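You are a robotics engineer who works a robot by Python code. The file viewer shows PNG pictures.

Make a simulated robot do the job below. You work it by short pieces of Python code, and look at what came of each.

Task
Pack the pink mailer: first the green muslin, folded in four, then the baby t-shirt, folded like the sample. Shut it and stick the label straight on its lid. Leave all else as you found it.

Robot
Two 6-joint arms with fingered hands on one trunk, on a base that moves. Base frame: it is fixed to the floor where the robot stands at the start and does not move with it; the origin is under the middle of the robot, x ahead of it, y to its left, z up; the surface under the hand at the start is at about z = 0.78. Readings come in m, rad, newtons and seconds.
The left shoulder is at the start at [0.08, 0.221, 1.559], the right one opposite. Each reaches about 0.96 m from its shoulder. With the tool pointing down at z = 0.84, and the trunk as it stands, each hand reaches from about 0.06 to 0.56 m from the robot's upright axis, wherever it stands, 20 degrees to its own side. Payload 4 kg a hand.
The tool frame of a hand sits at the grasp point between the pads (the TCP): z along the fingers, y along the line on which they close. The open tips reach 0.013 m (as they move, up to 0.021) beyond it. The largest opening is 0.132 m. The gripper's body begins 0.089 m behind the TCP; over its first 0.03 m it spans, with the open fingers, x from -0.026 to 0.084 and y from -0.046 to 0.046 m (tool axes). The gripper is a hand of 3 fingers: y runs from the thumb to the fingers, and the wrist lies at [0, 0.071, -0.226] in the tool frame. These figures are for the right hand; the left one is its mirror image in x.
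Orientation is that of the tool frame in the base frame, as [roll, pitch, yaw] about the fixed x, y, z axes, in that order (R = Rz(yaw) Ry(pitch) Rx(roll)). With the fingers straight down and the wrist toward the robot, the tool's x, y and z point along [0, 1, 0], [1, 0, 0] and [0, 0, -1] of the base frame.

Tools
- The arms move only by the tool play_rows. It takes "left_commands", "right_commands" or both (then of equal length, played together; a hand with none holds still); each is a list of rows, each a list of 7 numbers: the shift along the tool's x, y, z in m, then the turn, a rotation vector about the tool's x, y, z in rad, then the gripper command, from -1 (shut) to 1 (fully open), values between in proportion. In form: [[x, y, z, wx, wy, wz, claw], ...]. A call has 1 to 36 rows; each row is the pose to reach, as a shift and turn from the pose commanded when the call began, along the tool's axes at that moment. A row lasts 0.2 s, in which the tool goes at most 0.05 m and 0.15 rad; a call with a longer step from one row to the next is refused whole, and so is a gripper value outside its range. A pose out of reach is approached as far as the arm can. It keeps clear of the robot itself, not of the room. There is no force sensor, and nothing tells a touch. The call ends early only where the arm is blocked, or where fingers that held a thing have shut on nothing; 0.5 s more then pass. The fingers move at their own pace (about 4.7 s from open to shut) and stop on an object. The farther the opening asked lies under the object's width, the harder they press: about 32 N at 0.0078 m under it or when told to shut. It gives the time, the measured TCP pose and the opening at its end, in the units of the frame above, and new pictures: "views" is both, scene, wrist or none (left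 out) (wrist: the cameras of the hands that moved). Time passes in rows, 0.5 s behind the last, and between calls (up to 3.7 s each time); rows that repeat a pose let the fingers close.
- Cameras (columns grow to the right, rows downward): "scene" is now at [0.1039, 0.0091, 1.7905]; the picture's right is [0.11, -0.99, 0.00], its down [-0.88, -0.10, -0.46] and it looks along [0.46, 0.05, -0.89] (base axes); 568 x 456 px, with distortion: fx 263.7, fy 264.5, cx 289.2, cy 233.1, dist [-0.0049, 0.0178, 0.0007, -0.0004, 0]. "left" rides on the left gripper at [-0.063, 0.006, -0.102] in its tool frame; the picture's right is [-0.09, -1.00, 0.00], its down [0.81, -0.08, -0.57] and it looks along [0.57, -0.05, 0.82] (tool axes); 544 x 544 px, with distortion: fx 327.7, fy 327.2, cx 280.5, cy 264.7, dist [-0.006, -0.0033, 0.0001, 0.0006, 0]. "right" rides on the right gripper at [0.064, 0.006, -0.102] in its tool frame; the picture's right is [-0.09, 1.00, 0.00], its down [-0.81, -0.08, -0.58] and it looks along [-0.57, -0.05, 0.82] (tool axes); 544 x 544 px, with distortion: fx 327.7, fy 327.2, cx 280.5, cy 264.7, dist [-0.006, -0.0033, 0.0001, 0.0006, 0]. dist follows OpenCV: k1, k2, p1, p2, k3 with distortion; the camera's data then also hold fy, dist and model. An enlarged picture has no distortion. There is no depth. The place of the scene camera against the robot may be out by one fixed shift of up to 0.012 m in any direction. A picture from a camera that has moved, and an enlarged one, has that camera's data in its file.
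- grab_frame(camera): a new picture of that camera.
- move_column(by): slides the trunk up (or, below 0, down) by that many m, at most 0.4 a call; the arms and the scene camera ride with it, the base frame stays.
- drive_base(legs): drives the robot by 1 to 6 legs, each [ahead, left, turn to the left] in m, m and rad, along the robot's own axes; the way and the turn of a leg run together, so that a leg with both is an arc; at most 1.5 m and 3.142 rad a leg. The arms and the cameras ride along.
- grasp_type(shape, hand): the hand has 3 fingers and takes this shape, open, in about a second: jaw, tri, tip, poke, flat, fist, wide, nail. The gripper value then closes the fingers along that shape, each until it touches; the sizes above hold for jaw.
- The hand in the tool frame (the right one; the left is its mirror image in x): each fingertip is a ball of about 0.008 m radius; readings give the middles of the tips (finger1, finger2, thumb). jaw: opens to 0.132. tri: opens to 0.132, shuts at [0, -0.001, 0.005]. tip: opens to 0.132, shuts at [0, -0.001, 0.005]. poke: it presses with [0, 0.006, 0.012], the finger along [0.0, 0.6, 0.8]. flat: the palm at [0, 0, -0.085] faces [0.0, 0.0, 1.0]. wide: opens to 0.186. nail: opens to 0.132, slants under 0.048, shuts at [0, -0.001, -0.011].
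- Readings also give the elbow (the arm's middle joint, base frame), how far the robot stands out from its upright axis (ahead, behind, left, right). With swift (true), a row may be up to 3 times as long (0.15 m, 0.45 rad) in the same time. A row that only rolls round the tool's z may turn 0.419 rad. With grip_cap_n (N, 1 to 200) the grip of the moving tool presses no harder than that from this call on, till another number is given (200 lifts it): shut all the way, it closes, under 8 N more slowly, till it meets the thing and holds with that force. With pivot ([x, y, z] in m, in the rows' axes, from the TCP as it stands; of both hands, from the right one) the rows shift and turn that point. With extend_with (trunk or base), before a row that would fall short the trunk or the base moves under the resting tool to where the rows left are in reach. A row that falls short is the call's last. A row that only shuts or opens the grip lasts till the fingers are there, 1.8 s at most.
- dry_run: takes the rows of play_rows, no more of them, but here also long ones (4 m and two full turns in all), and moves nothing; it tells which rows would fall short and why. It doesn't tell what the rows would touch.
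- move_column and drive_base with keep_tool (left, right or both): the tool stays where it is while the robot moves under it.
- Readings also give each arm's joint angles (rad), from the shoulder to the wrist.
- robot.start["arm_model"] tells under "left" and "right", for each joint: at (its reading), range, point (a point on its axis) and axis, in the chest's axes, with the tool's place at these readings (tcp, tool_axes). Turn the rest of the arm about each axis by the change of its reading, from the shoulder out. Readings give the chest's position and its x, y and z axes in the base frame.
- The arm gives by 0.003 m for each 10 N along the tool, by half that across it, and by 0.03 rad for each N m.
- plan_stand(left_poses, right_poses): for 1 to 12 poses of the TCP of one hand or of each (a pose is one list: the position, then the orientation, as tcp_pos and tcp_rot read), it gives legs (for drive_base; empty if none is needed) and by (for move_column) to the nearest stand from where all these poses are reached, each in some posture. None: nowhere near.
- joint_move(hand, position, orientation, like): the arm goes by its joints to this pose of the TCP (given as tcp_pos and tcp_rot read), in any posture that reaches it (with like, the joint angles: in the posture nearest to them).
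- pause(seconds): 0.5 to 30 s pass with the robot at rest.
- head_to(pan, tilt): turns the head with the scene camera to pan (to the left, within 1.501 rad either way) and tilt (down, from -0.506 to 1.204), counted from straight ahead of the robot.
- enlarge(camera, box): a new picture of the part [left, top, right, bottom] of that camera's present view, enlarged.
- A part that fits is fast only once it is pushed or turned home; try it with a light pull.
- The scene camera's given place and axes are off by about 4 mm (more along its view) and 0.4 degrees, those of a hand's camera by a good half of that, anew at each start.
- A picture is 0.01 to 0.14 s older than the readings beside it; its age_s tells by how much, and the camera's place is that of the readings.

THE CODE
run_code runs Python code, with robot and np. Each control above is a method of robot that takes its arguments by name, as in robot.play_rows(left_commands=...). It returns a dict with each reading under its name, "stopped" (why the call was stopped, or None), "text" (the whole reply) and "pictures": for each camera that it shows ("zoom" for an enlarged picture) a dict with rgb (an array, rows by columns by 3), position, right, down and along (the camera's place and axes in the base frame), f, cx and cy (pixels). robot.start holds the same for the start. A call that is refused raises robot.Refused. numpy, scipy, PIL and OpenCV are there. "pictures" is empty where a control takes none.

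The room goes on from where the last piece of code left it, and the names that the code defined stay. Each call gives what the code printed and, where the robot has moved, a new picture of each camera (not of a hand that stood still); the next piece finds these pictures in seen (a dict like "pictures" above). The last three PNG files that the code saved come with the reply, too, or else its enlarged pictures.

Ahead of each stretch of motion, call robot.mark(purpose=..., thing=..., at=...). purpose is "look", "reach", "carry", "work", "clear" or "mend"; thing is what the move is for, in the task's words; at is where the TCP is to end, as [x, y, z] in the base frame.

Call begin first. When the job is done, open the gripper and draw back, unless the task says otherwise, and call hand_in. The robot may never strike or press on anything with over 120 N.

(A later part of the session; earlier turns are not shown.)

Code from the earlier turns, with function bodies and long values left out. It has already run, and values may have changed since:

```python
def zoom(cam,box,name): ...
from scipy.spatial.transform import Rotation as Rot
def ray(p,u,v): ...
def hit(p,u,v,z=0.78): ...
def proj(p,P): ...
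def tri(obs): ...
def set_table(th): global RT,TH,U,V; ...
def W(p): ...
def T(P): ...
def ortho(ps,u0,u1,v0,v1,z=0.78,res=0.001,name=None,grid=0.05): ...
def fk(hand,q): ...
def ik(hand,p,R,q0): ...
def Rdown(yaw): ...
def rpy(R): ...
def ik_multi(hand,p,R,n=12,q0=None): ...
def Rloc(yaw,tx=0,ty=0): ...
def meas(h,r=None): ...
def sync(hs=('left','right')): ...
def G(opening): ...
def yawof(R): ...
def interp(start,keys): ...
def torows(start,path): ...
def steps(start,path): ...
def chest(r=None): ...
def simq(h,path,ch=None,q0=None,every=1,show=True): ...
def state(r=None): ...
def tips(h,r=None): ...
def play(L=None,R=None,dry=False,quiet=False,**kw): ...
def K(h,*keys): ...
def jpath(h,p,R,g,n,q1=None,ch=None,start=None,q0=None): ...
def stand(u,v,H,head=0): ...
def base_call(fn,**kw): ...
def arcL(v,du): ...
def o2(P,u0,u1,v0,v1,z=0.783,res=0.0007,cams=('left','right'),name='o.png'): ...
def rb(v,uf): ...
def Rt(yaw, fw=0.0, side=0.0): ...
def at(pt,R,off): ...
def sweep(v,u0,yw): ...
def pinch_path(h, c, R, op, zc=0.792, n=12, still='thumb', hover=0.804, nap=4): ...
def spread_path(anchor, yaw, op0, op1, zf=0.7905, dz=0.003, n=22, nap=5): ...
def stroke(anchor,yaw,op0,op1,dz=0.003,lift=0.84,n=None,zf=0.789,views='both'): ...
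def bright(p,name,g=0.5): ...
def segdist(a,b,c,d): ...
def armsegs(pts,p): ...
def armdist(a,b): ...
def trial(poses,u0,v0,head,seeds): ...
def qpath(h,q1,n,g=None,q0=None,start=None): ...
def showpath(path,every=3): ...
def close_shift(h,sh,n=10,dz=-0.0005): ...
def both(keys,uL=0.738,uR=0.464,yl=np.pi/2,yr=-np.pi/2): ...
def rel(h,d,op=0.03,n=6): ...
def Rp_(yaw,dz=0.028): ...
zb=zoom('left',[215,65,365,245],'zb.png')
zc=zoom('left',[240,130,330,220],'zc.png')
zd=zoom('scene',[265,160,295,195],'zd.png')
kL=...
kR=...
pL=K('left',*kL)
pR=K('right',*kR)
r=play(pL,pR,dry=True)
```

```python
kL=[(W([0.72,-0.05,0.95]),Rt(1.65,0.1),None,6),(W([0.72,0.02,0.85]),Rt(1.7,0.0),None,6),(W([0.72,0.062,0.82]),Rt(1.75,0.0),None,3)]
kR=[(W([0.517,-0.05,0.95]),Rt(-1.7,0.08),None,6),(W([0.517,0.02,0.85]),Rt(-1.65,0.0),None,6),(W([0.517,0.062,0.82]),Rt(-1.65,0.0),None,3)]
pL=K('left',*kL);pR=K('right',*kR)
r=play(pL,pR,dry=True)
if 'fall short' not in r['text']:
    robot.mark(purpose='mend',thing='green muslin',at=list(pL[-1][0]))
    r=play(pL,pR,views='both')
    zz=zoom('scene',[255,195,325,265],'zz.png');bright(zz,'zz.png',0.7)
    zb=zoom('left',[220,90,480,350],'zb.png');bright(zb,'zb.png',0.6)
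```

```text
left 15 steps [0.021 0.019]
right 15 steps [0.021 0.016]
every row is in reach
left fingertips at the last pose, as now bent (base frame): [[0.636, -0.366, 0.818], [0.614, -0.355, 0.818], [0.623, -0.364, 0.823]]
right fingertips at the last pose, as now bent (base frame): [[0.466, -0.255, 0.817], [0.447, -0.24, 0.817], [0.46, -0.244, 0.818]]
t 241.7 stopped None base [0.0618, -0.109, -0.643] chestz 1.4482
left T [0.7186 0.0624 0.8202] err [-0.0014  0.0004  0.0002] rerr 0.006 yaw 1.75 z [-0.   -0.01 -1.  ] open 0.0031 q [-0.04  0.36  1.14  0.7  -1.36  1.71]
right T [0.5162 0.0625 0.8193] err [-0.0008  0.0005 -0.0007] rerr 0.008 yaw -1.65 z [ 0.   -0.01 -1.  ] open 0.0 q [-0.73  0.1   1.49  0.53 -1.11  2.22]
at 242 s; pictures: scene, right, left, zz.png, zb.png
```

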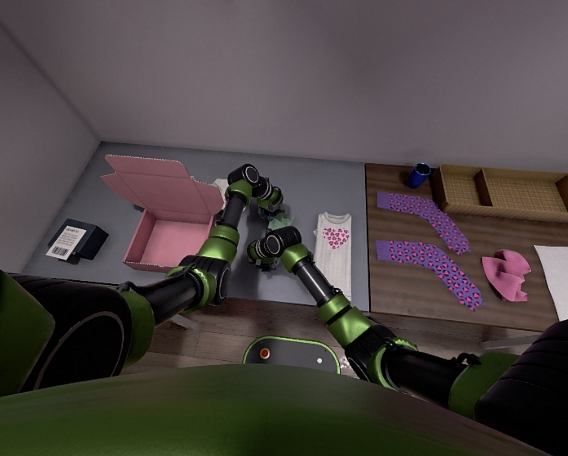

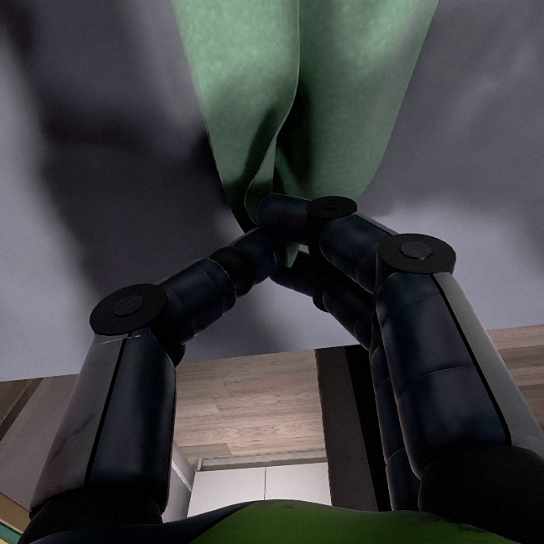

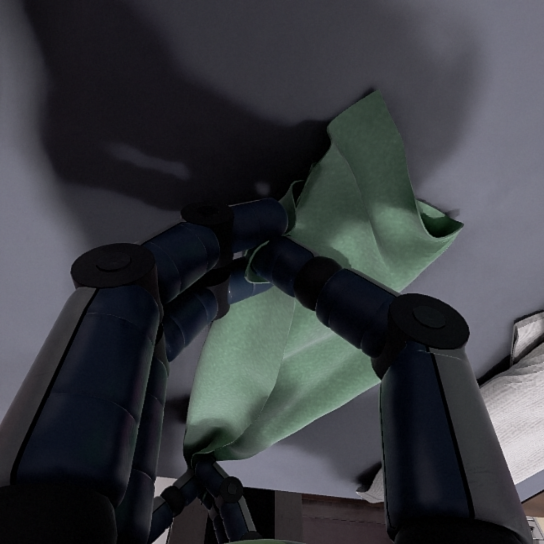

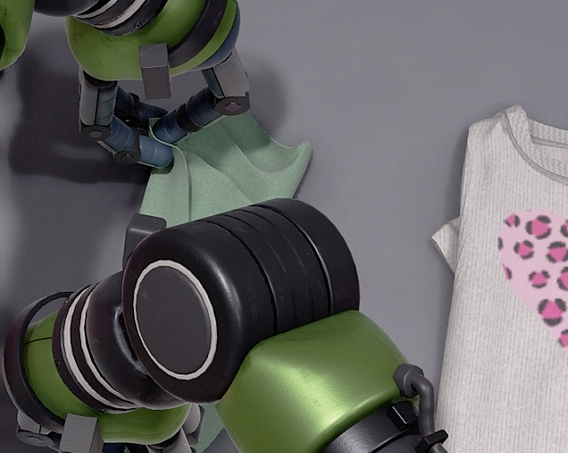

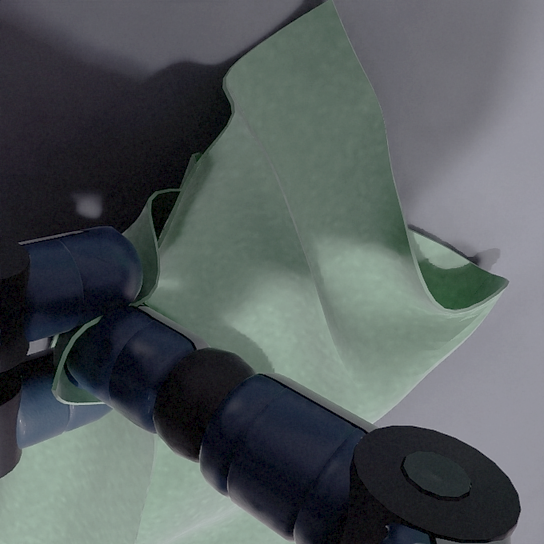

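```python
pL=K('left',(W([0.72,0.062,0.81]),None,G(0.014),2),(None,None,G(0.04),5),(W([0.72,0.062,0.86]),None,None,4))
robot.mark(purpose='mend',thing='green muslin',at=list(pL[-1][0]))
r=play(pL,views='both')
zz=zoom('scene',[255,195,325,265],'zz.png');bright(zz,'zz.png',0.7)
zb=zoom('left',[170,40,450,320],'zb.png');bright(zb,'zb.png',0.6)
o2(dict(left=r['pictures']['left'],zoom=zz),0.50,0.82,-0.08,0.16,z=0.788,res=0.0005,cams=('left','zoom'))
```

```text
t 245.8 stopped None base [0.0618, -0.109, -0.643] chestz 1.4482
left T [0.7192 0.0621 0.8607] err [-0.0008  0.0001  0.0007] rerr 0.006 yaw 1.75 z [ 0.   -0.01 -1.  ] open 0.0387 q [-0.04  0.34  1.28  0.68 -1.45  1.79]
right T [0.516  0.062  0.8196] err [-0.001   0.     -0.0004] rerr 0.006 yaw -1.65 z [ 0. -0. -1.] open 0.0 q [-0.73  0.1   1.49  0.53 -1.11  2.22]
at 246 s; pictures: scene, left, zz.png, zb.png, o.png
```

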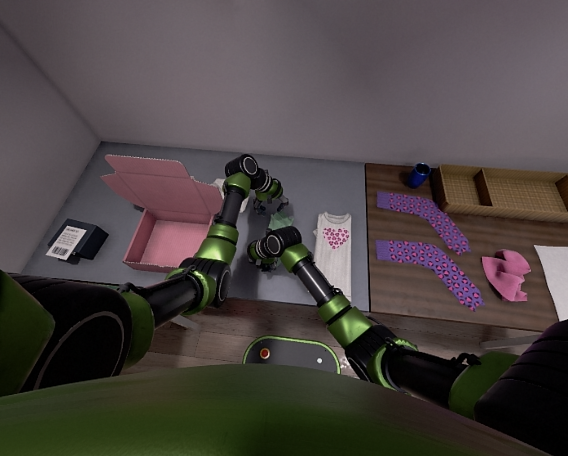

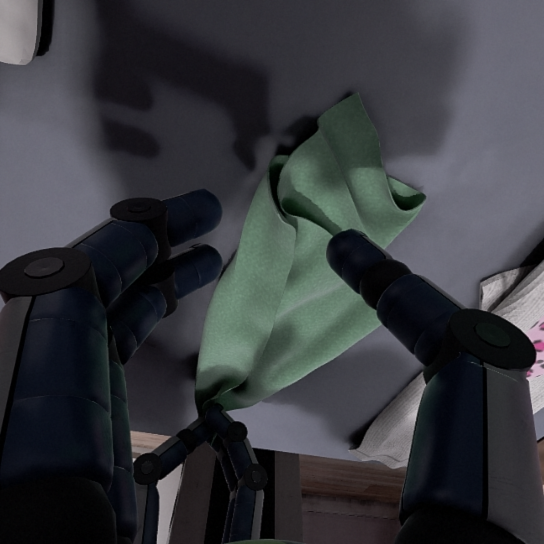

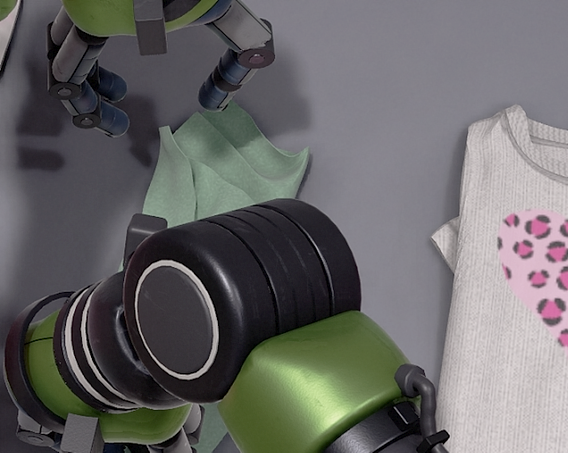

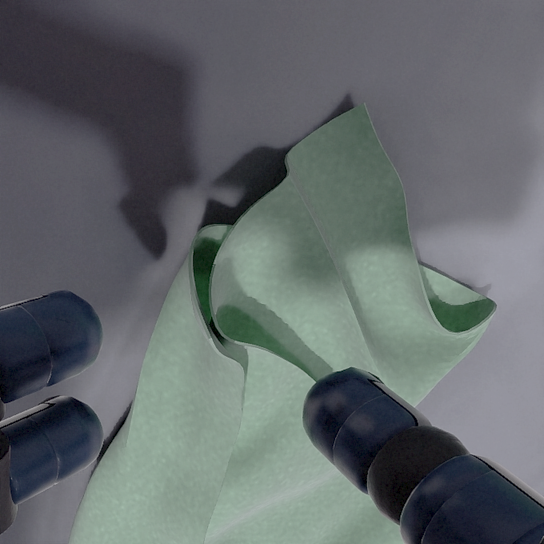

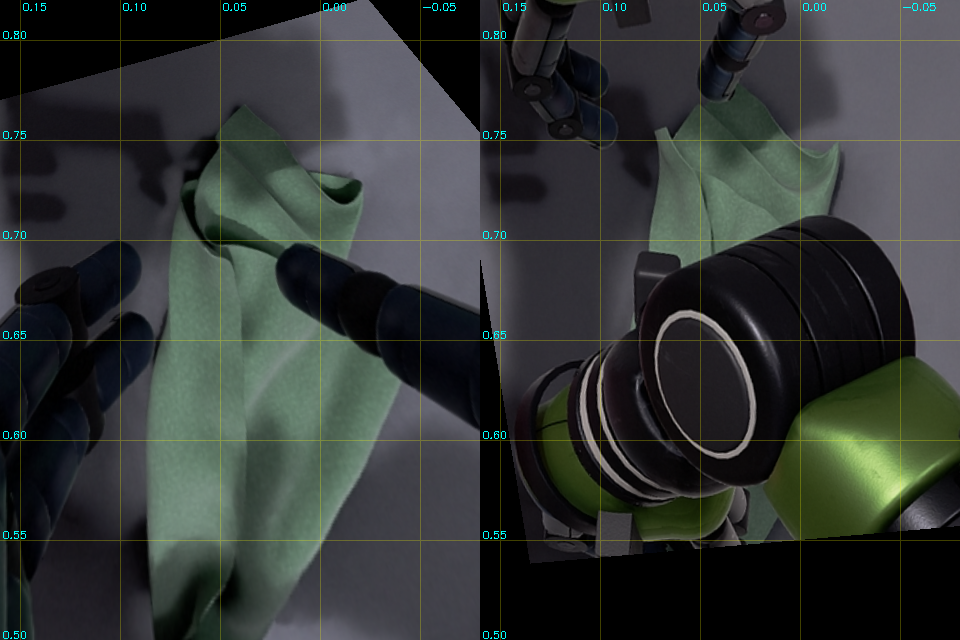

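```python
pL=K('left',(W([0.68,0.06,0.92]),Rt(1.9,0.1),None,3),(W([0.57,0.14,0.98]),Rt(2.3,0.1),None,5),(W([0.56,0.32,1.0]),Rt(2.8,0.1),None,6))
pR=K('right',(None,None,None,4),(W([0.52,0.03,0.93]),Rt(-1.65,0.1),None,5),(W([0.62,0.02,1.13]),Rt(-1.65,0.3),None,8))
simq('left',pL,every=4);simq('right',pR,every=4)
r=play(pL,pR,dry=True)
if 'fall short' not in r['text']:
    robot.mark(purpose='mend',thing='green muslin',at=list(pR[-1][0]))
    r=play(pL,pR,views='both')
    zz=zoom('scene',[230,150,340,280],'zz.png');bright(zz,'zz.png',0.7)
```

```text
l 3 [-0.03  0.09  1.81  0.61 -1.46  2.08] err 0.0000 elb [0.27 0.16 1.08] wr [0.61 0.14 1.15]
l 7 [ 0.12 -0.15  2.21  0.55 -1.51  2.31] err 0.0000 elb [0.18 0.16 1.07] wr [0.5  0.19 1.2 ]
l 11 [ 0.46 -0.12  2.22  0.58 -1.54  2.34] err 0.0000 elb [0.19 0.16 1.07] wr [0.48 0.29 1.21]
l 13 [ 0.61 -0.06  2.18  0.59 -1.55  2.37] err 0.0000 elb [0.21 0.17 1.07] wr [0.47 0.34 1.22]
r 3 [-0.72  0.11  1.47  0.54 -1.12  2.22] err 0.0000 elb [ 0.25 -0.23  1.08] wr [ 0.51 -0.01  1.05]
r 7 [-0.69  0.04  1.81  0.47 -1.31  2.29] err 0.0000 elb [ 0.23 -0.24  1.08] wr [ 0.5  -0.03  1.13]
r 11 [-0.65  0.13  1.98  0.43 -1.51  2.31] err 0.0000 elb [ 0.26 -0.23  1.08] wr [ 0.51 -0.04  1.23]
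r 15 [-0.6   0.32  2.04  0.42 -1.69  2.32] err 0.0000 elb [ 0.32 -0.19  1.1 ] wr [ 0.54 -0.05  1.32]
r 16 [-0.59  0.37  2.05  0.41 -1.73  2.31] err 0.0000 elb [ 0.33 -0.19  1.11] wr [ 0.55 -0.05  1.34]
left 17 steps [0.03  0.083]
right 17 steps [0.028 0.025]
every row is in reach
left fingertips at the last pose, as now bent (base frame): [[0.635, -0.032, 0.992], [0.616, -0.046, 0.992], [0.658, -0.085, 0.999]]
right fingertips at the last pose, as now bent (base frame): [[0.526, -0.349, 1.131], [0.508, -0.335, 1.124], [0.519, -0.339, 1.129]]
t 249.8 stopped None base [0.0618, -0.109, -0.643] chestz 1.4482
left T [0.5591 0.3209 1.0008] err [-0.0009  0.0009  0.0008] rerr 0.003 yaw 2.80 z [ 0.1  -0.   -0.99] open 0.0387 q [ 0.62 -0.07  2.2   0.59 -1.56  2.37]
right T [0.619  0.021  1.1297] err [-0.001   0.001  -0.0003] rerr 0.006 yaw -1.65 z [ 0.29 -0.   -0.96] open 0.0 q [-0.59  0.37  2.06  0.41 -1.74  2.32]
at 250 s; pictures: scene, right, left, zz.png
```

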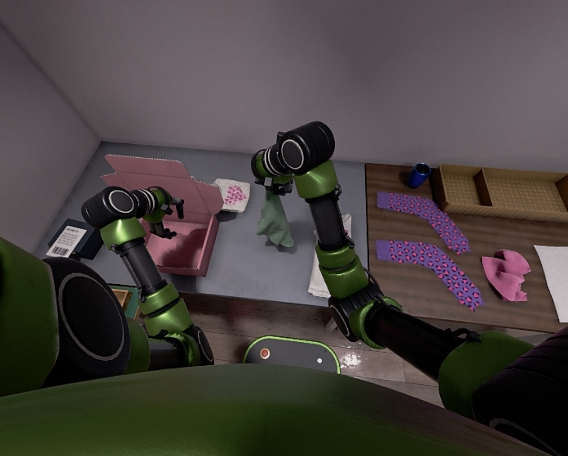

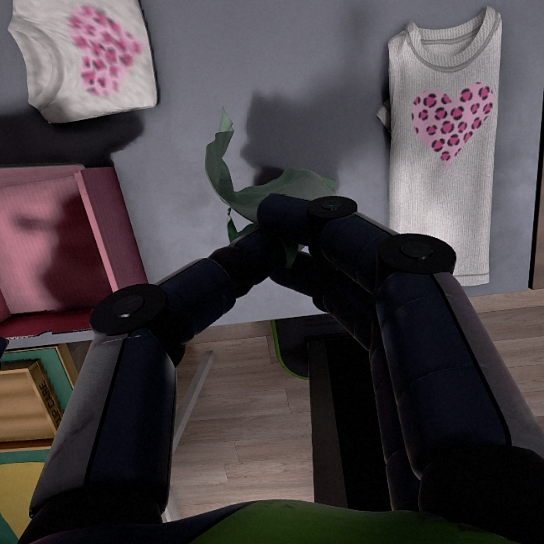

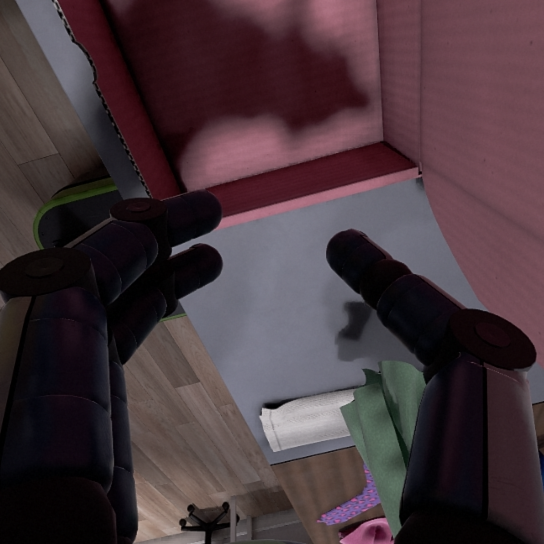

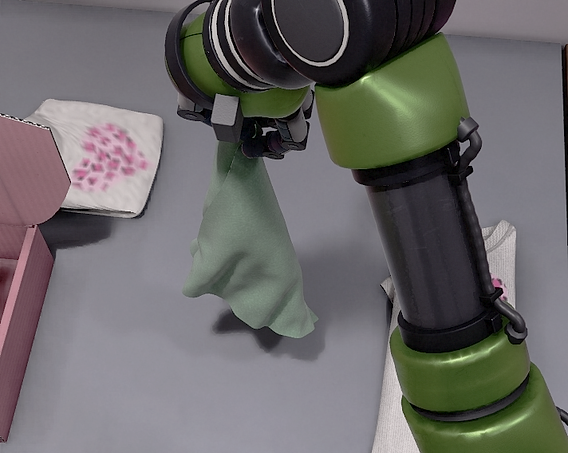

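```python
za=zoom('scene',[245,185,310,255],'za.png');bright(za,'za.png',0.6)
zb=zoom('right',[190,95,350,255],'zb.png');bright(zb,'zb.png',0.5)
zc=zoom('left',[290,345,470,544],'zc.png');bright(zc,'zc.png',0.6)
```

```text
at 254 s; pictures: za.png, zb.png, zc.png
```

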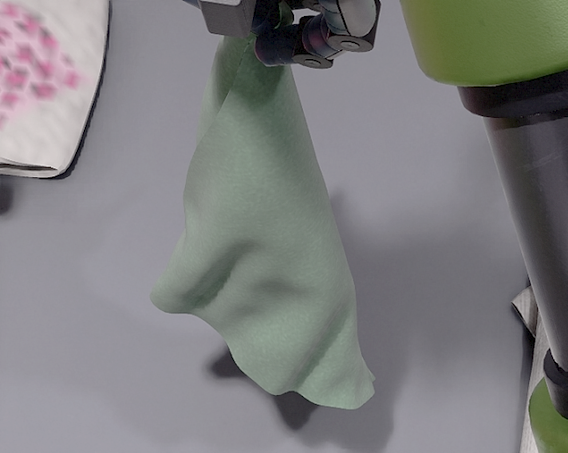

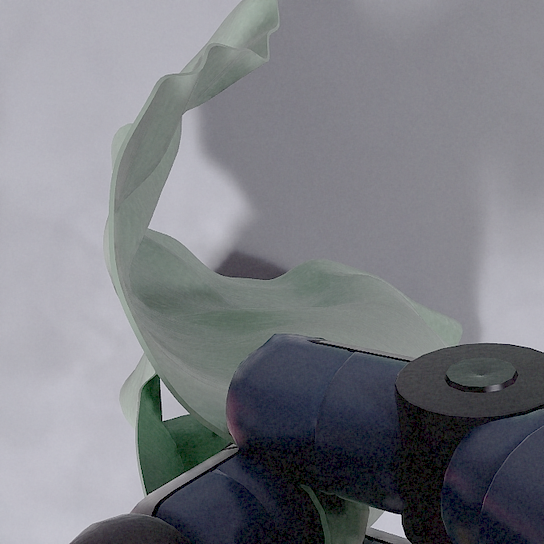

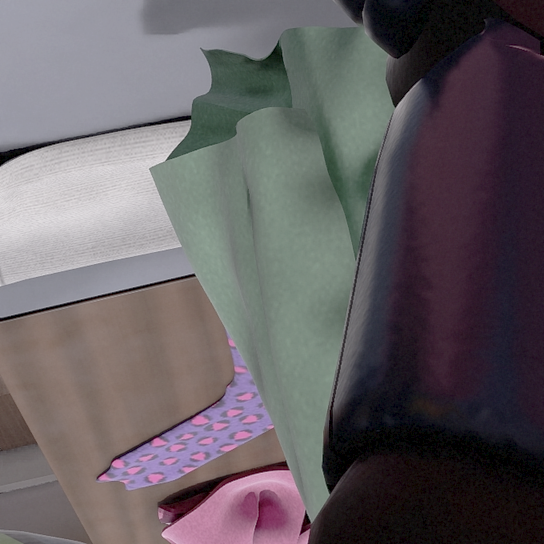

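```python
pR=K('right',(W([0.70,0.01,1.115]),Rt(-1.5,0.3),None,4),(W([0.66,0.025,1.06]),Rt(-1.45,0.25),None,3),(W([0.50,0.07,0.87]),Rt(-1.45,0.05),None,11),(W([0.455,0.08,0.83]),Rt(-1.45,0.0),None,4))
simq('right',pR,every=4)
r=play(R=pR,dry=True)
if 'fall short' not in r['text']:
    robot.mark(purpose='mend',thing='green muslin',at=list(pR[-1][0]))
    r=play(R=pR,views='both')
    zz=zoom('scene',[220,190,330,300],'zz.png');bright(zz,'zz.png',0.7)
    Lc=robot.grab_frame(camera='left')['pictures']['left']
    zc=zoom('left',[200,240,460,470],'zc.png')
    o2(dict(left=zc,zoom=zz),0.42,0.84,-0.12,0.24,z=0.786,res=0.0007,cams=('left','zoom'))
```

```text
r 3 [-0.47  0.51  1.77  0.53 -1.72  2.07] err 0.0000 elb [ 0.38 -0.18  1.14] wr [ 0.64 -0.06  1.33]
r 7 [-0.54  0.36  1.78  0.53 -1.64  2.06] err 0.0000 elb [ 0.33 -0.19  1.11] wr [ 0.6  -0.04  1.26]
r 11 [-0.62  0.23  1.76  0.53 -1.53  2.09] err 0.0000 elb [ 0.29 -0.21  1.09] wr [ 0.56 -0.02  1.2 ]
r 15 [-0.71  0.13  1.69  0.54 -1.38  2.12] err 0.0000 elb [ 0.25 -0.22  1.08] wr [ 0.52 -0.01  1.13]
r 19 [-0.79  0.07  1.61  0.56 -1.25  2.14] err 0.0000 elb [ 0.23 -0.23  1.08] wr [0.48 0.   1.08]
r 21 [-0.83  0.04  1.58  0.57 -1.2   2.16] err 0.0000 elb [ 0.22 -0.24  1.08] wr [0.46 0.01 1.06]
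right 22 steps [0.023 0.038]
every row is in reach
right fingertips at the last pose, as now bent (base frame): [[0.427, -0.202, 0.827], [0.406, -0.192, 0.827], [0.418, -0.194, 0.829]]
t 260.7 stopped None base [0.0618, -0.109, -0.643] chestz 1.4482
left T [0.5587 0.3207 1.0007] err [-0.0013  0.0007  0.0007] rerr 0.003 yaw 2.80 z [ 0.1  -0.   -0.99] open 0.0387 q [ 0.62 -0.07  2.2   0.59 -1.56  2.37]
right T [0.4537 0.0802 0.8299] err [-0.0013  0.0002 -0.0001] rerr 0.008 yaw -1.46 z [ 0.01  0.   -1.  ] open 0.0 q [-0.84  0.03  1.59  0.56 -1.19  2.17]
at 261 s; pictures: scene, right, zz.png, zc.png, o.png
```

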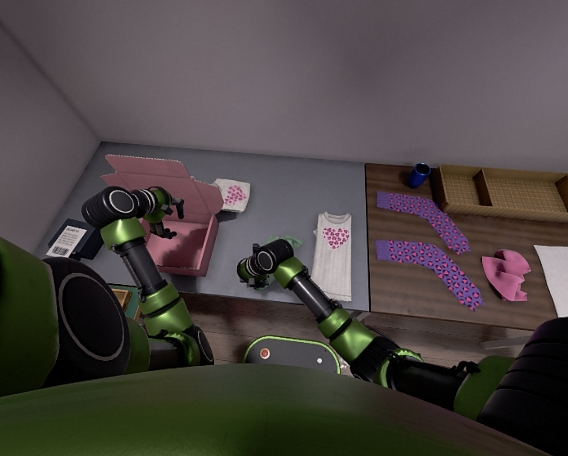

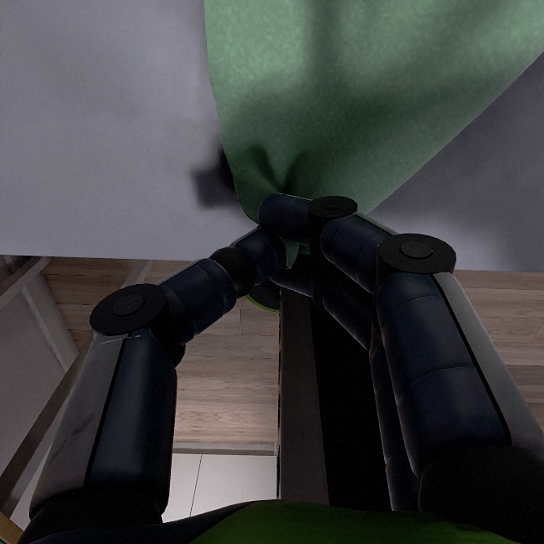

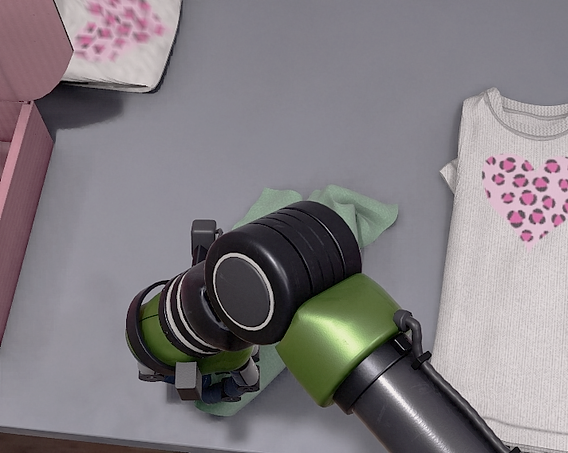

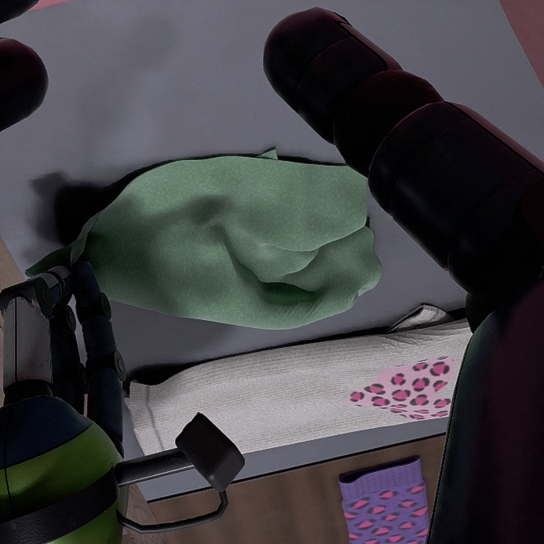

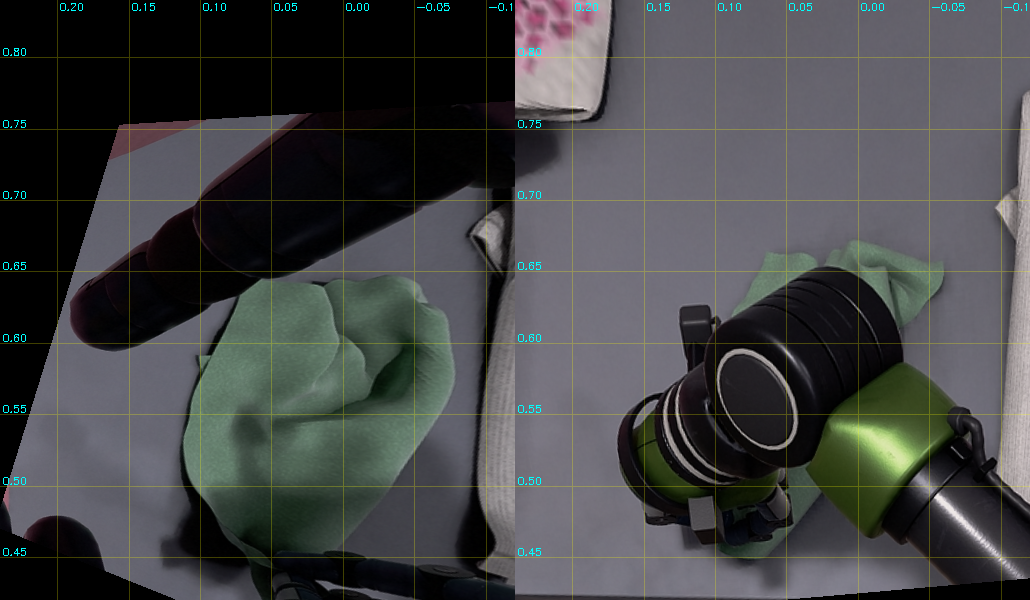

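```python
pL=K('left',(W([0.58,0.17,0.97]),Rt(2.3,0.05),None,5),(W([0.66,0.04,0.90]),Rt(1.8,0.0),None,6))
simq('left',pL,every=3)
r=play(pL,dry=True)
if 'fall short' not in r['text']:
    robot.mark(purpose='mend',thing='green muslin',at=list(pL[-1][0]))
    r=play(pL,views='both')
    zb=zoom('left',[140,70,480,410],'zb.png');bright(zb,'zb.png',0.7)
    o2(dict(left=r['pictures']['left'],zoom=zc),0.44,0.72,-0.10,0.16,z=0.795,res=0.0005,cams=('left','zoom'))
```

```text
l 2 [ 0.37 -0.1   2.17  0.59 -1.57  2.3 ] err 0.0000 elb [0.2  0.17 1.07] wr [0.5  0.27 1.2 ]
l 5 [ 0.14 -0.05  2.05  0.59 -1.56  2.22] err 0.0000 elb [0.22 0.17 1.07] wr [0.54 0.21 1.18]
l 8 [-0.01  0.08  1.81  0.62 -1.54  2.09] err 0.0000 elb [0.27 0.16 1.08] wr [0.6  0.15 1.15]
l 10 [-0.1   0.19  1.6   0.65 -1.52  1.98] err 0.0000 elb [0.3  0.15 1.09] wr [0.64 0.11 1.13]
left 11 steps [0.031 0.1  ]
every row is in reach
left fingertips at the last pose, as now bent (base frame): [[0.583, -0.326, 0.895], [0.561, -0.317, 0.895], [0.55, -0.375, 0.897]]
t 264.2 stopped None base [0.0618, -0.109, -0.643] chestz 1.4482
left T [0.659  0.041  0.9002] err [-0.001   0.001   0.0002] rerr 0.003 yaw 1.80 z [ 0.  0. -1.] open 0.0387 q [-0.1   0.18  1.63  0.65 -1.53  1.99]
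right T [0.4536 0.0805 0.8298] err [-0.0014  0.0005 -0.0002] rerr 0.004 yaw -1.45 z [-0.  0. -1.] open 0.0 q [-0.84  0.04  1.59  0.56 -1.2   2.16]
at 264 s; pictures: scene, left, zb.png, o.png
```

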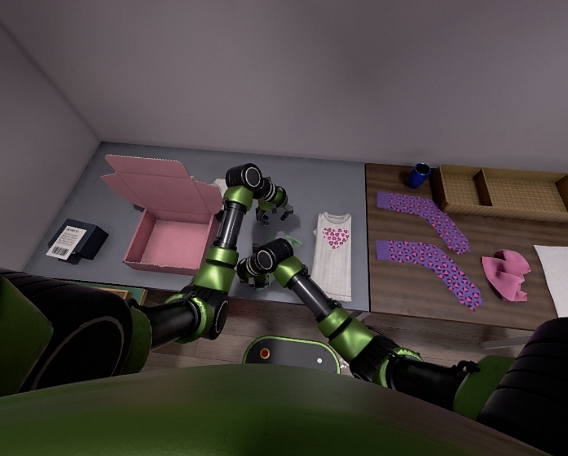

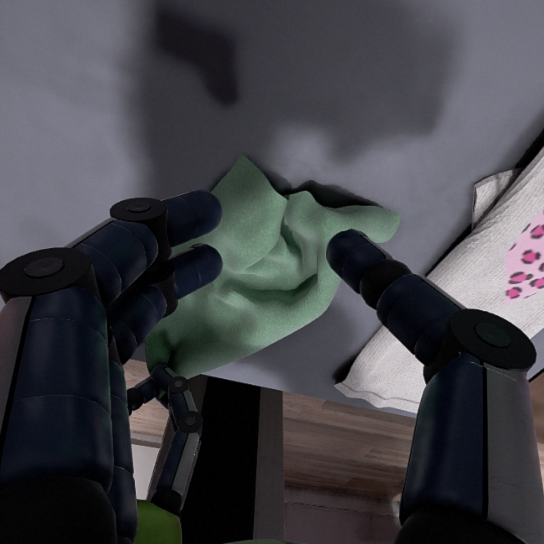

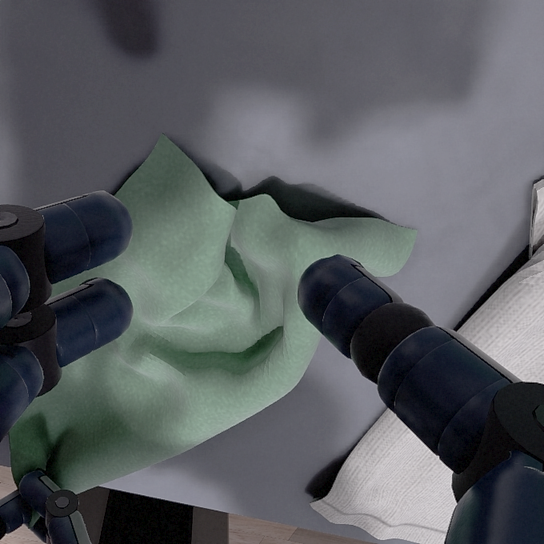

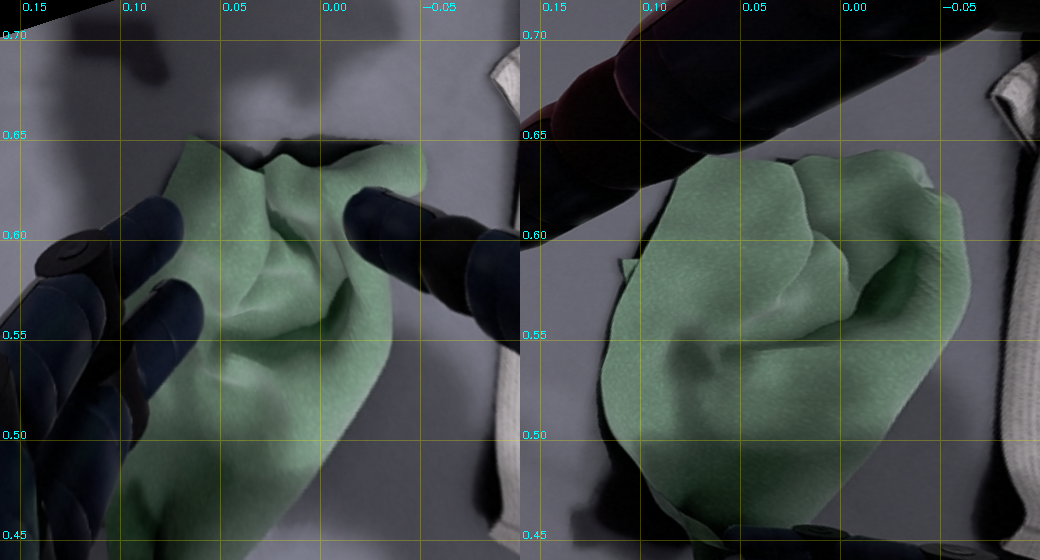

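```python
pR=K('right',(W([0.48,0.03,0.96]),Rt(-1.55,0.1),None,6),(W([0.50,-0.01,1.11]),Rt(-1.6,0.3),None,8))
RT_=Rt(np.pi/2,0.0,-0.85)
pL=K('left',(W([0.675,0.04,0.915]),Rt(1.7,0,-0.2),None,4),(W([0.665,0.035,0.91]),RT_,None,10))
res=simq('left',pL,every=4);simq('right',pR,every=4)
r=play(pL,pR,dry=True)
```

```text
l 3 [ 0.    0.24  1.53  0.89 -1.59  1.84] err 0.0000 elb [0.32 0.16 1.09] wr [0.67 0.15 1.12]
l 7 [ 0.11  0.23  1.43  1.16 -1.62  1.67] err 0.0000 elb [0.32 0.17 1.09] wr [0.66 0.2  1.08]
l 11 [ 0.18  0.26  1.24  1.41 -1.69  1.49] err 0.0000 elb [0.33 0.19 1.1 ] wr [0.66 0.24 1.03]
l 13 [ 0.21  0.29  1.11  1.52 -1.75  1.4 ] err 0.0000 elb [0.34 0.19 1.1 ] wr [0.66 0.25 1.01]
r 3 [-0.77 -0.01  1.89  0.49 -1.38  2.27] err 0.0000 elb [ 0.21 -0.25  1.07] wr [ 0.46 -0.02  1.14]
r 7 [-0.73 -0.    2.12  0.43 -1.54  2.33] err 0.0000 elb [ 0.22 -0.25  1.07] wr [ 0.45 -0.05  1.22]
r 11 [-0.71  0.05  2.31  0.38 -1.7   2.36] err 0.0000 elb [ 0.23 -0.24  1.08] wr [ 0.44 -0.07  1.29]
r 13 [-0.7   0.1   2.38  0.37 -1.78  2.37] err 0.0000 elb [ 0.24 -0.23  1.08] wr [ 0.43 -0.08  1.33]
left 14 steps [0.005 0.066]
right 14 steps [0.024 0.026]
every row is in reach
left fingertips at the last pose, as now bent (base frame): [[0.58, -0.35, 0.886], [0.561, -0.336, 0.886], [0.55, -0.373, 0.93]]
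right fingertips at the last pose, as now bent (base frame): [[0.411, -0.304, 1.11], [0.392, -0.29, 1.104], [0.403, -0.294, 1.109]]
at 264 s; pictures: scene
```

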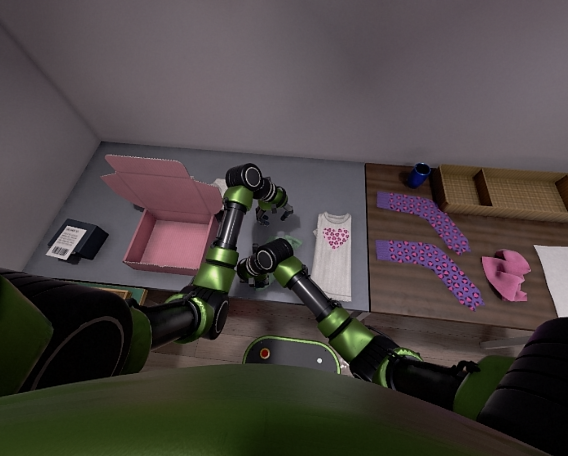

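```python
pR=K('right',(W([0.48,0.05,0.98]),Rt(-1.55,0.1),None,6),(W([0.495,0.02,1.10]),Rt(-1.6,0.3),None,5),(W([0.50,-0.08,1.115]),Rt(-1.6,0.3),None,5))
RT_=Rt(np.pi/2,0.2,-0.8)
pL=K('left',(W([0.68,0.03,0.91]),Rt(1.7,0.1,-0.1),None,5),(W([0.675,-0.04,0.905]),RT_,None,11))
res=simq('left',pL,every=4)
r=play(pL,pR,dry=True)
if 'fall short' not in r['text']:
    robot.mark(purpose='mend',thing='green muslin',at=list(pL[-1][0]))
    r=play(pL,pR,views='both')
    zz=zoom('scene',[260,170,360,290],'zz.png');bright(zz,'zz.png',0.7)
```

```text
l 3 [-0.07  0.19  1.6   0.74 -1.5   1.86] err 0.0000 elb [0.31 0.15 1.09] wr [0.65 0.12 1.13]
l 7 [-0.02  0.17  1.57  0.97 -1.45  1.72] err 0.0000 elb [0.3  0.16 1.08] wr [0.64 0.14 1.1 ]
l 11 [ 0.02  0.15  1.47  1.24 -1.41  1.55] err 0.0000 elb [0.29 0.16 1.08] wr [0.63 0.16 1.06]
l 15 [ 0.03  0.16  1.3   1.52 -1.42  1.33] err 0.0000 elb [0.29 0.17 1.08] wr [0.63 0.17 1.01]
left 16 steps [0.006 0.064]
right 16 steps [0.026 0.041]
right hand would fall short: row 5, 6 (row 5: the arm would meet the other arm; short by 0.023 m and 0.017 rad; another posture of the arm reaches the last pose; with extend_with the robot looks for a place from which the rows are in reach)
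left fingertips at the last pose, as now bent (base frame): [[0.548, -0.415, 0.883], [0.526, -0.404, 0.88], [0.515, -0.441, 0.924]]
right fingertips at the last pose, as now bent (base frame): [[0.37, -0.362, 1.115], [0.352, -0.348, 1.109], [0.363, -0.351, 1.114]]
at 264 s; pictures: scene
```

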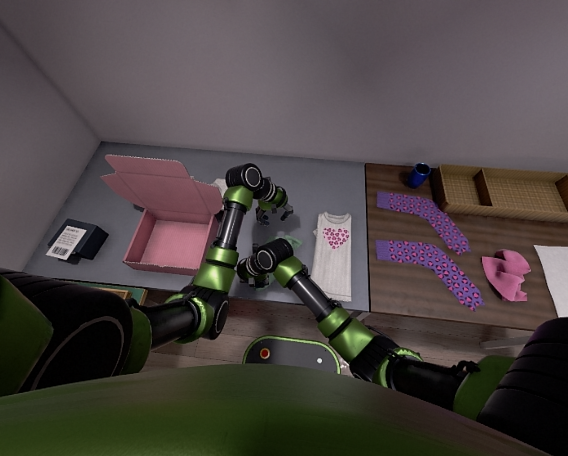

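```python
pR=K('right',(W([0.475,0.0,0.95]),Rt(-1.55,0.1),None,6),(W([0.495,-0.02,1.10]),Rt(-1.6,0.3),None,6),(W([0.50,-0.08,1.115]),Rt(-1.6,0.3),None,4))
r=play(pL,pR,dry=True)
if 'fall short' not in r['text']:
    robot.mark(purpose='mend',thing='green muslin',at=list(pL[-1][0]))
    r=play(pL,pR,views='both')
    zz=zoom('scene',[260,170,360,290],'zz.png');bright(zz,'zz.png',0.7)
```

```text
left 16 steps [0.006 0.064]
right 16 steps [0.025 0.034]
every row is in reach
left fingertips at the last pose, as now bent (base frame): [[0.548, -0.415, 0.883], [0.526, -0.404, 0.88], [0.515, -0.441, 0.924]]
right fingertips at the last pose, as now bent (base frame): [[0.37, -0.362, 1.115], [0.352, -0.348, 1.109], [0.363, -0.351, 1.114]]
t 267.9 stopped None base [0.0618, -0.109, -0.643] chestz 1.4482
left T [ 0.6745 -0.0398  0.9058] err [-0.0005  0.0002  0.0008] rerr 0.004 yaw 1.58 z [ 0.2  -0.7  -0.68] open 0.0387 q [ 0.04  0.14  1.32  1.52 -1.42  1.34]
right T [ 0.499  -0.0801  1.1147] err [-0.001  -0.0001 -0.0003] rerr 0.003 yaw -1.60 z [ 0.29  0.   -0.96] open 0.0 q [-0.51  0.01  2.51  0.5  -1.87  2.28]
at 268 s; pictures: scene, right, left, zz.png
```

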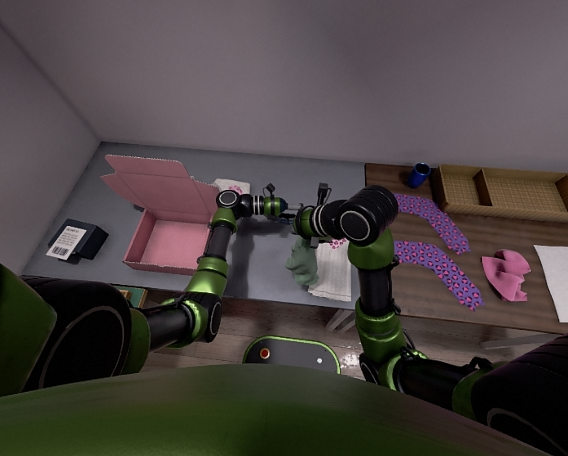

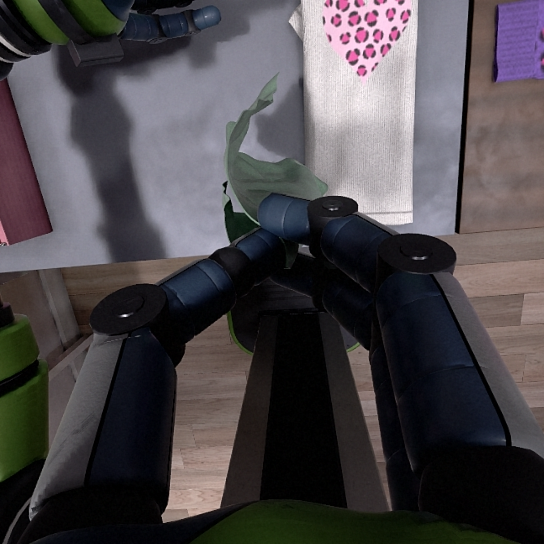

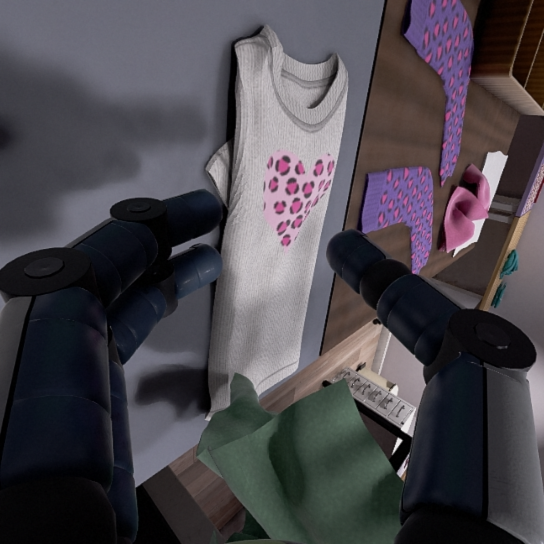

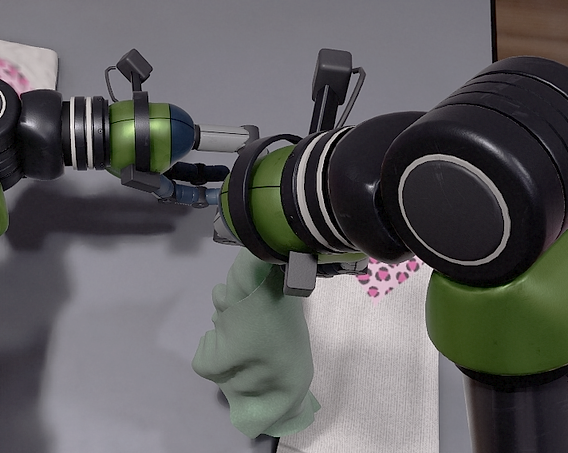

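```python
Lc,Rr=seen['left'],seen['right']
P,e=tri([(Lc,344,379),(Rr,278,73)]);print(T(P),e)
za=zoom('left',[180,330,430,544],'za.png');bright(za,'za.png',0.7)
zb=zoom('right',[200,60,350,210],'zb.png');bright(zb,'zb.png',0.7)
for uv in [(372,435),(400,480),(310,398),(270,420)]:
    o,d=ray(Lc,*uv)
    print(uv,[ (np.round(T(o+d*s),3).tolist(),np.round(proj(Rr,o+d*s)[0]).tolist()) for s in (0.20,0.22,0.24,0.26)])
```

```text
[ 0.5981 -0.0804  0.9221] [np.float64(0.0009859081294761258), np.float64(0.000985908129475909)]
(372, 435) [([0.569, -0.086, 0.941], [287.0, 108.0]), ([0.554, -0.099, 0.937], [305.0, 125.0]), ([0.54, -0.112, 0.934], [322.0, 142.0]), ([0.525, -0.125, 0.93], [338.0, 158.0])]
(400, 480) [([0.561, -0.08, 0.961], [281.0, 117.0]), ([0.545, -0.093, 0.96], [299.0, 136.0]), ([0.53, -0.106, 0.958], [317.0, 155.0]), ([0.514, -0.118, 0.956], [334.0, 174.0])]
(310, 398) [([0.574, -0.076, 0.906], [277.0, 108.0]), ([0.56, -0.089, 0.899], [292.0, 124.0]), ([0.546, -0.101, 0.891], [306.0, 139.0]), ([0.532, -0.113, 0.884], [319.0, 153.0])]
(270, 420) [([0.564, -0.056, 0.896], [257.0, 124.0]), ([0.549, -0.066, 0.887], [270.0, 140.0]), ([0.534, -0.076, 0.879], [283.0, 155.0]), ([0.519, -0.086, 0.871], [294.0, 169.0])]
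at 272 s; pictures: za.png, zb.png
```

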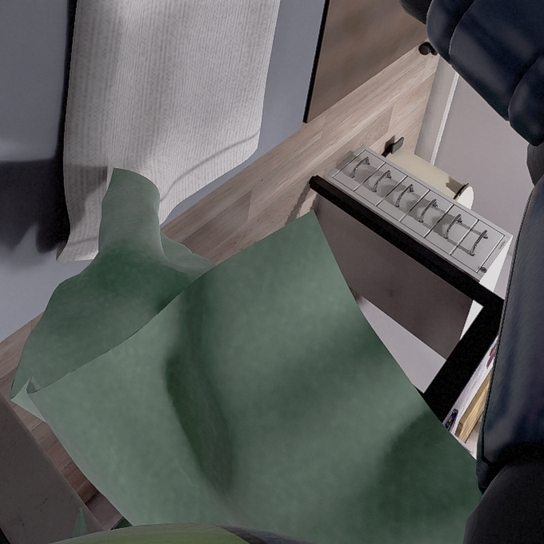

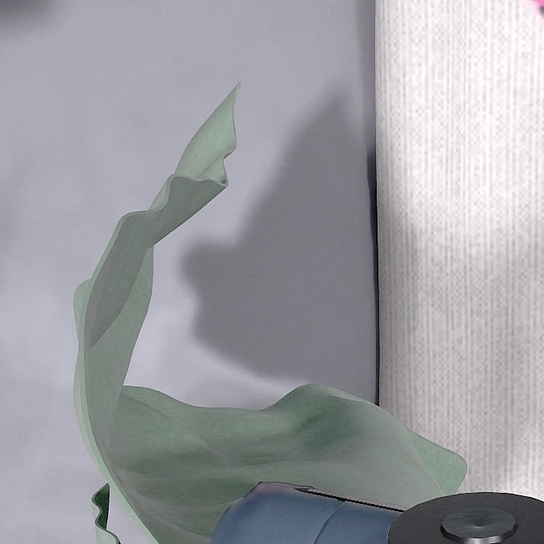

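```python
RT_=Rt(np.pi/2,0.12,-0.7)
pL=K('left',(W([0.63,-0.073,0.926]),RT_,G(0.046),4),(W([0.583,-0.073,0.927]),None,None,5))
r=play(pL,dry=True)
if 'fall short' not in r['text']:
    robot.mark(purpose='mend',thing='green muslin',at=list(pL[-1][0]))
    r=play(pL,views='both');print(tips('left'))
    zb=zoom('right',[170,20,370,220],'zb.png');bright(zb,'zb.png',0.7)
```

```text
left 9 steps [0.015 0.032]
every row is in reach
left fingertips at the last pose, as now bent (base frame): [[0.454, -0.388, 0.906], [0.434, -0.375, 0.904], [0.419, -0.416, 0.943]]
t 275.3 stopped None base [0.0618, -0.109, -0.643] chestz 1.4482
left T [ 0.5823 -0.0723  0.9277] err [-0.0007  0.0007  0.0007] rerr 0.004 yaw 1.57 z [ 0.12 -0.64 -0.76] open 0.0465 q [-0.08 -0.07  1.7   1.39 -1.38  1.57]
right T [ 0.4988 -0.0798  1.1148] err [-0.0012  0.0002 -0.0002] rerr 0.003 yaw -1.60 z [ 0.29  0.   -0.96] open 0.0 q [-0.51  0.01  2.51  0.5  -1.87  2.28]
[[ 0.5945 -0.051   0.9047]
 [ 0.5715 -0.0528  0.9024]
 [ 0.5821 -0.0987  0.9458]]
at 275 s; pictures: scene, left, zb.png
```

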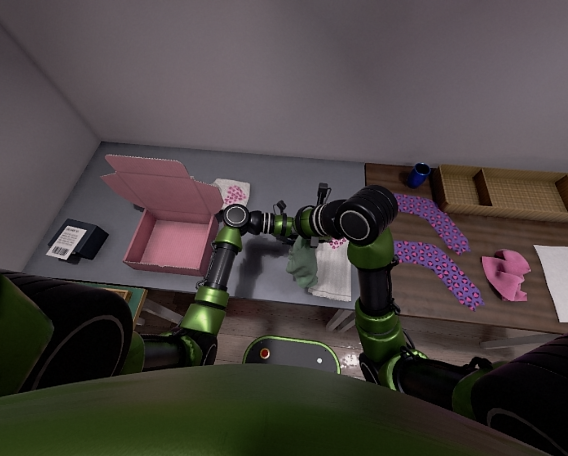

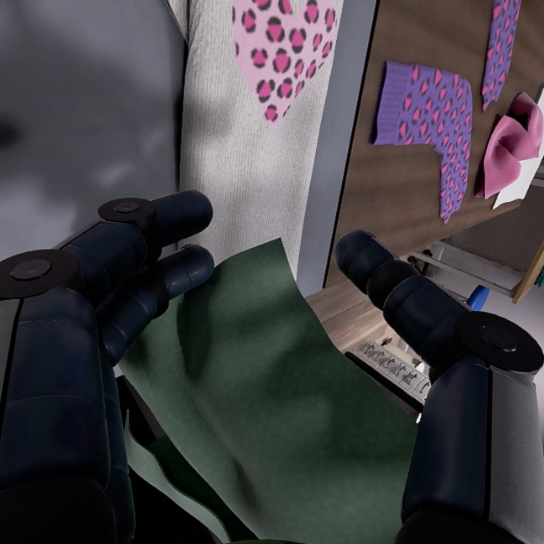

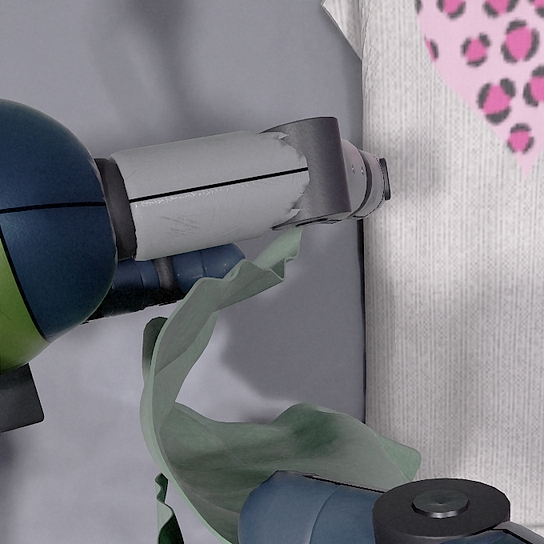

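```python
Lc=seen['left']
o,d=ray(Lc,280,238)
for s in np.arange(0.11,0.15,0.005): print(np.round(T(o+d*s),4),np.round(proj(zb,o+d*s)[0]))
print('edge',T(tri([(Lc,297,283),(zb,283,277)])[0]))
```

```text
[ 0.5881 -0.0662  0.9328] [248. 183.]
[ 0.5861 -0.0693  0.9295] [260. 192.]
[ 0.5841 -0.0724  0.9261] [271. 199.]
[ 0.5821 -0.0755  0.9227] [283. 207.]
[ 0.5802 -0.0787  0.9194] [294. 215.]
[ 0.5782 -0.0818  0.916 ] [305. 222.]
[ 0.5762 -0.0849  0.9127] [315. 229.]
[ 0.5742 -0.088   0.9093] [325. 236.]
edge [ 0.5636 -0.0758  0.9321]
at 275 s; pictures: none, as the robot has not moved
```

```python
Rn=Rot.from_euler('z',-0.45).as_matrix()@RT_
pL=K('left',(at([0.564,-0.072,0.921],Rn,[0,0,0.005]),Rn,G(0.05),6))
r=play(pL,dry=True)
if 'fall short' not in r['text']:
    r=play(pL,views='both');print(tips('left'))
    zb=zoom('right',[170,20,370,220],'zb.png');bright(zb,'zb.png',0.7)
```

```text
left 6 steps [0.003 0.075]
every row is in reach
left fingertips at the last pose, as now bent (base frame): [[0.445, -0.382, 0.903], [0.432, -0.362, 0.9], [0.397, -0.395, 0.943]]
t 277.2 stopped None base [0.0618, -0.109, -0.643] chestz 1.4482
left T [ 0.5641 -0.0679  0.9255] err [-0.0007  0.0009  0.0007] rerr 0.003 yaw 1.12 z [-0.17 -0.63 -0.76] open 0.0505 q [-0.07  0.12  1.47  1.4  -1.83  1.46]
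right T [ 0.4993 -0.0798  1.1146] err [-0.0007  0.0002 -0.0004] rerr 0.003 yaw -1.60 z [ 0.29  0.   -0.96] open 0.0 q [-0.51  0.01  2.51  0.5  -1.87  2.28]
[[ 0.5854 -0.0522  0.9017]
 [ 0.563  -0.0441  0.8995]
 [ 0.5524 -0.0935  0.9443]]
at 277 s; pictures: scene, left, zb.png
```

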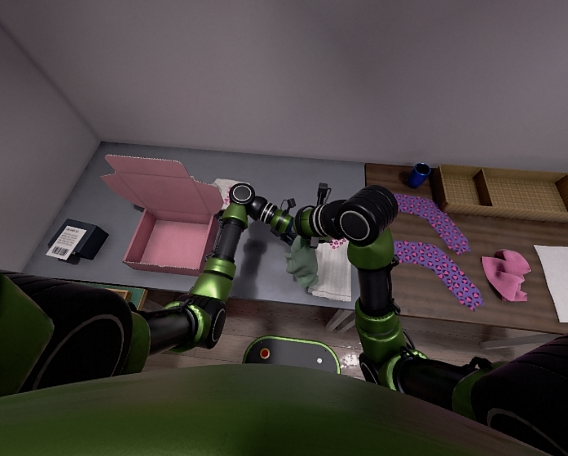

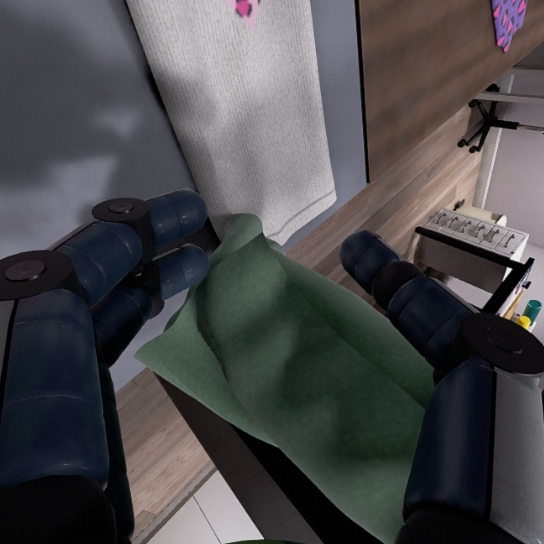

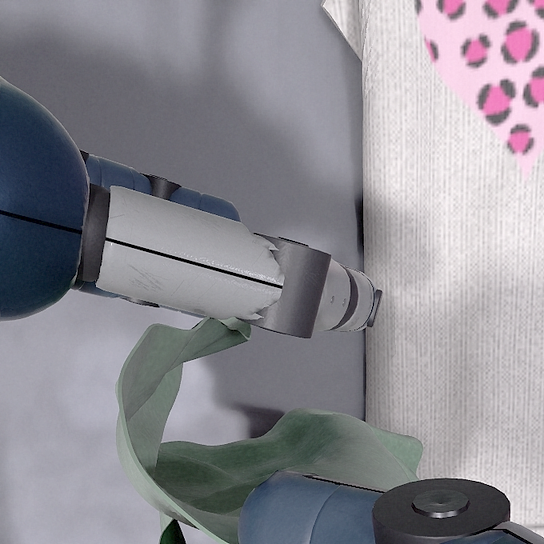

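```python
Lc=seen['left']
za=zoom('left',[170,170,400,400],'za.png');bright(za,'za.png',0.55)
zs=zoom('scene',[275,215,335,275],'zs.png');bright(zs,'zs.png',0.6)
o,d=ray(Lc,262,228)
for s in np.arange(0.11,0.17,0.01): print(np.round(T(o+d*s),4),np.round(proj(zb,o+d*s)[0]))
```

```text
[ 0.5757 -0.063   0.9259] [245. 234.]
[ 0.5697 -0.0667  0.9187] [261. 256.]
[ 0.5638 -0.0704  0.9115] [276. 277.]
[ 0.5579 -0.074   0.9044] [290. 296.]
[ 0.5519 -0.0777  0.8972] [303. 315.]
[ 0.546  -0.0814  0.89  ] [316. 333.]
[ 0.5401 -0.085   0.8829] [328. 349.]
at 277 s; pictures: za.png, zs.png
```

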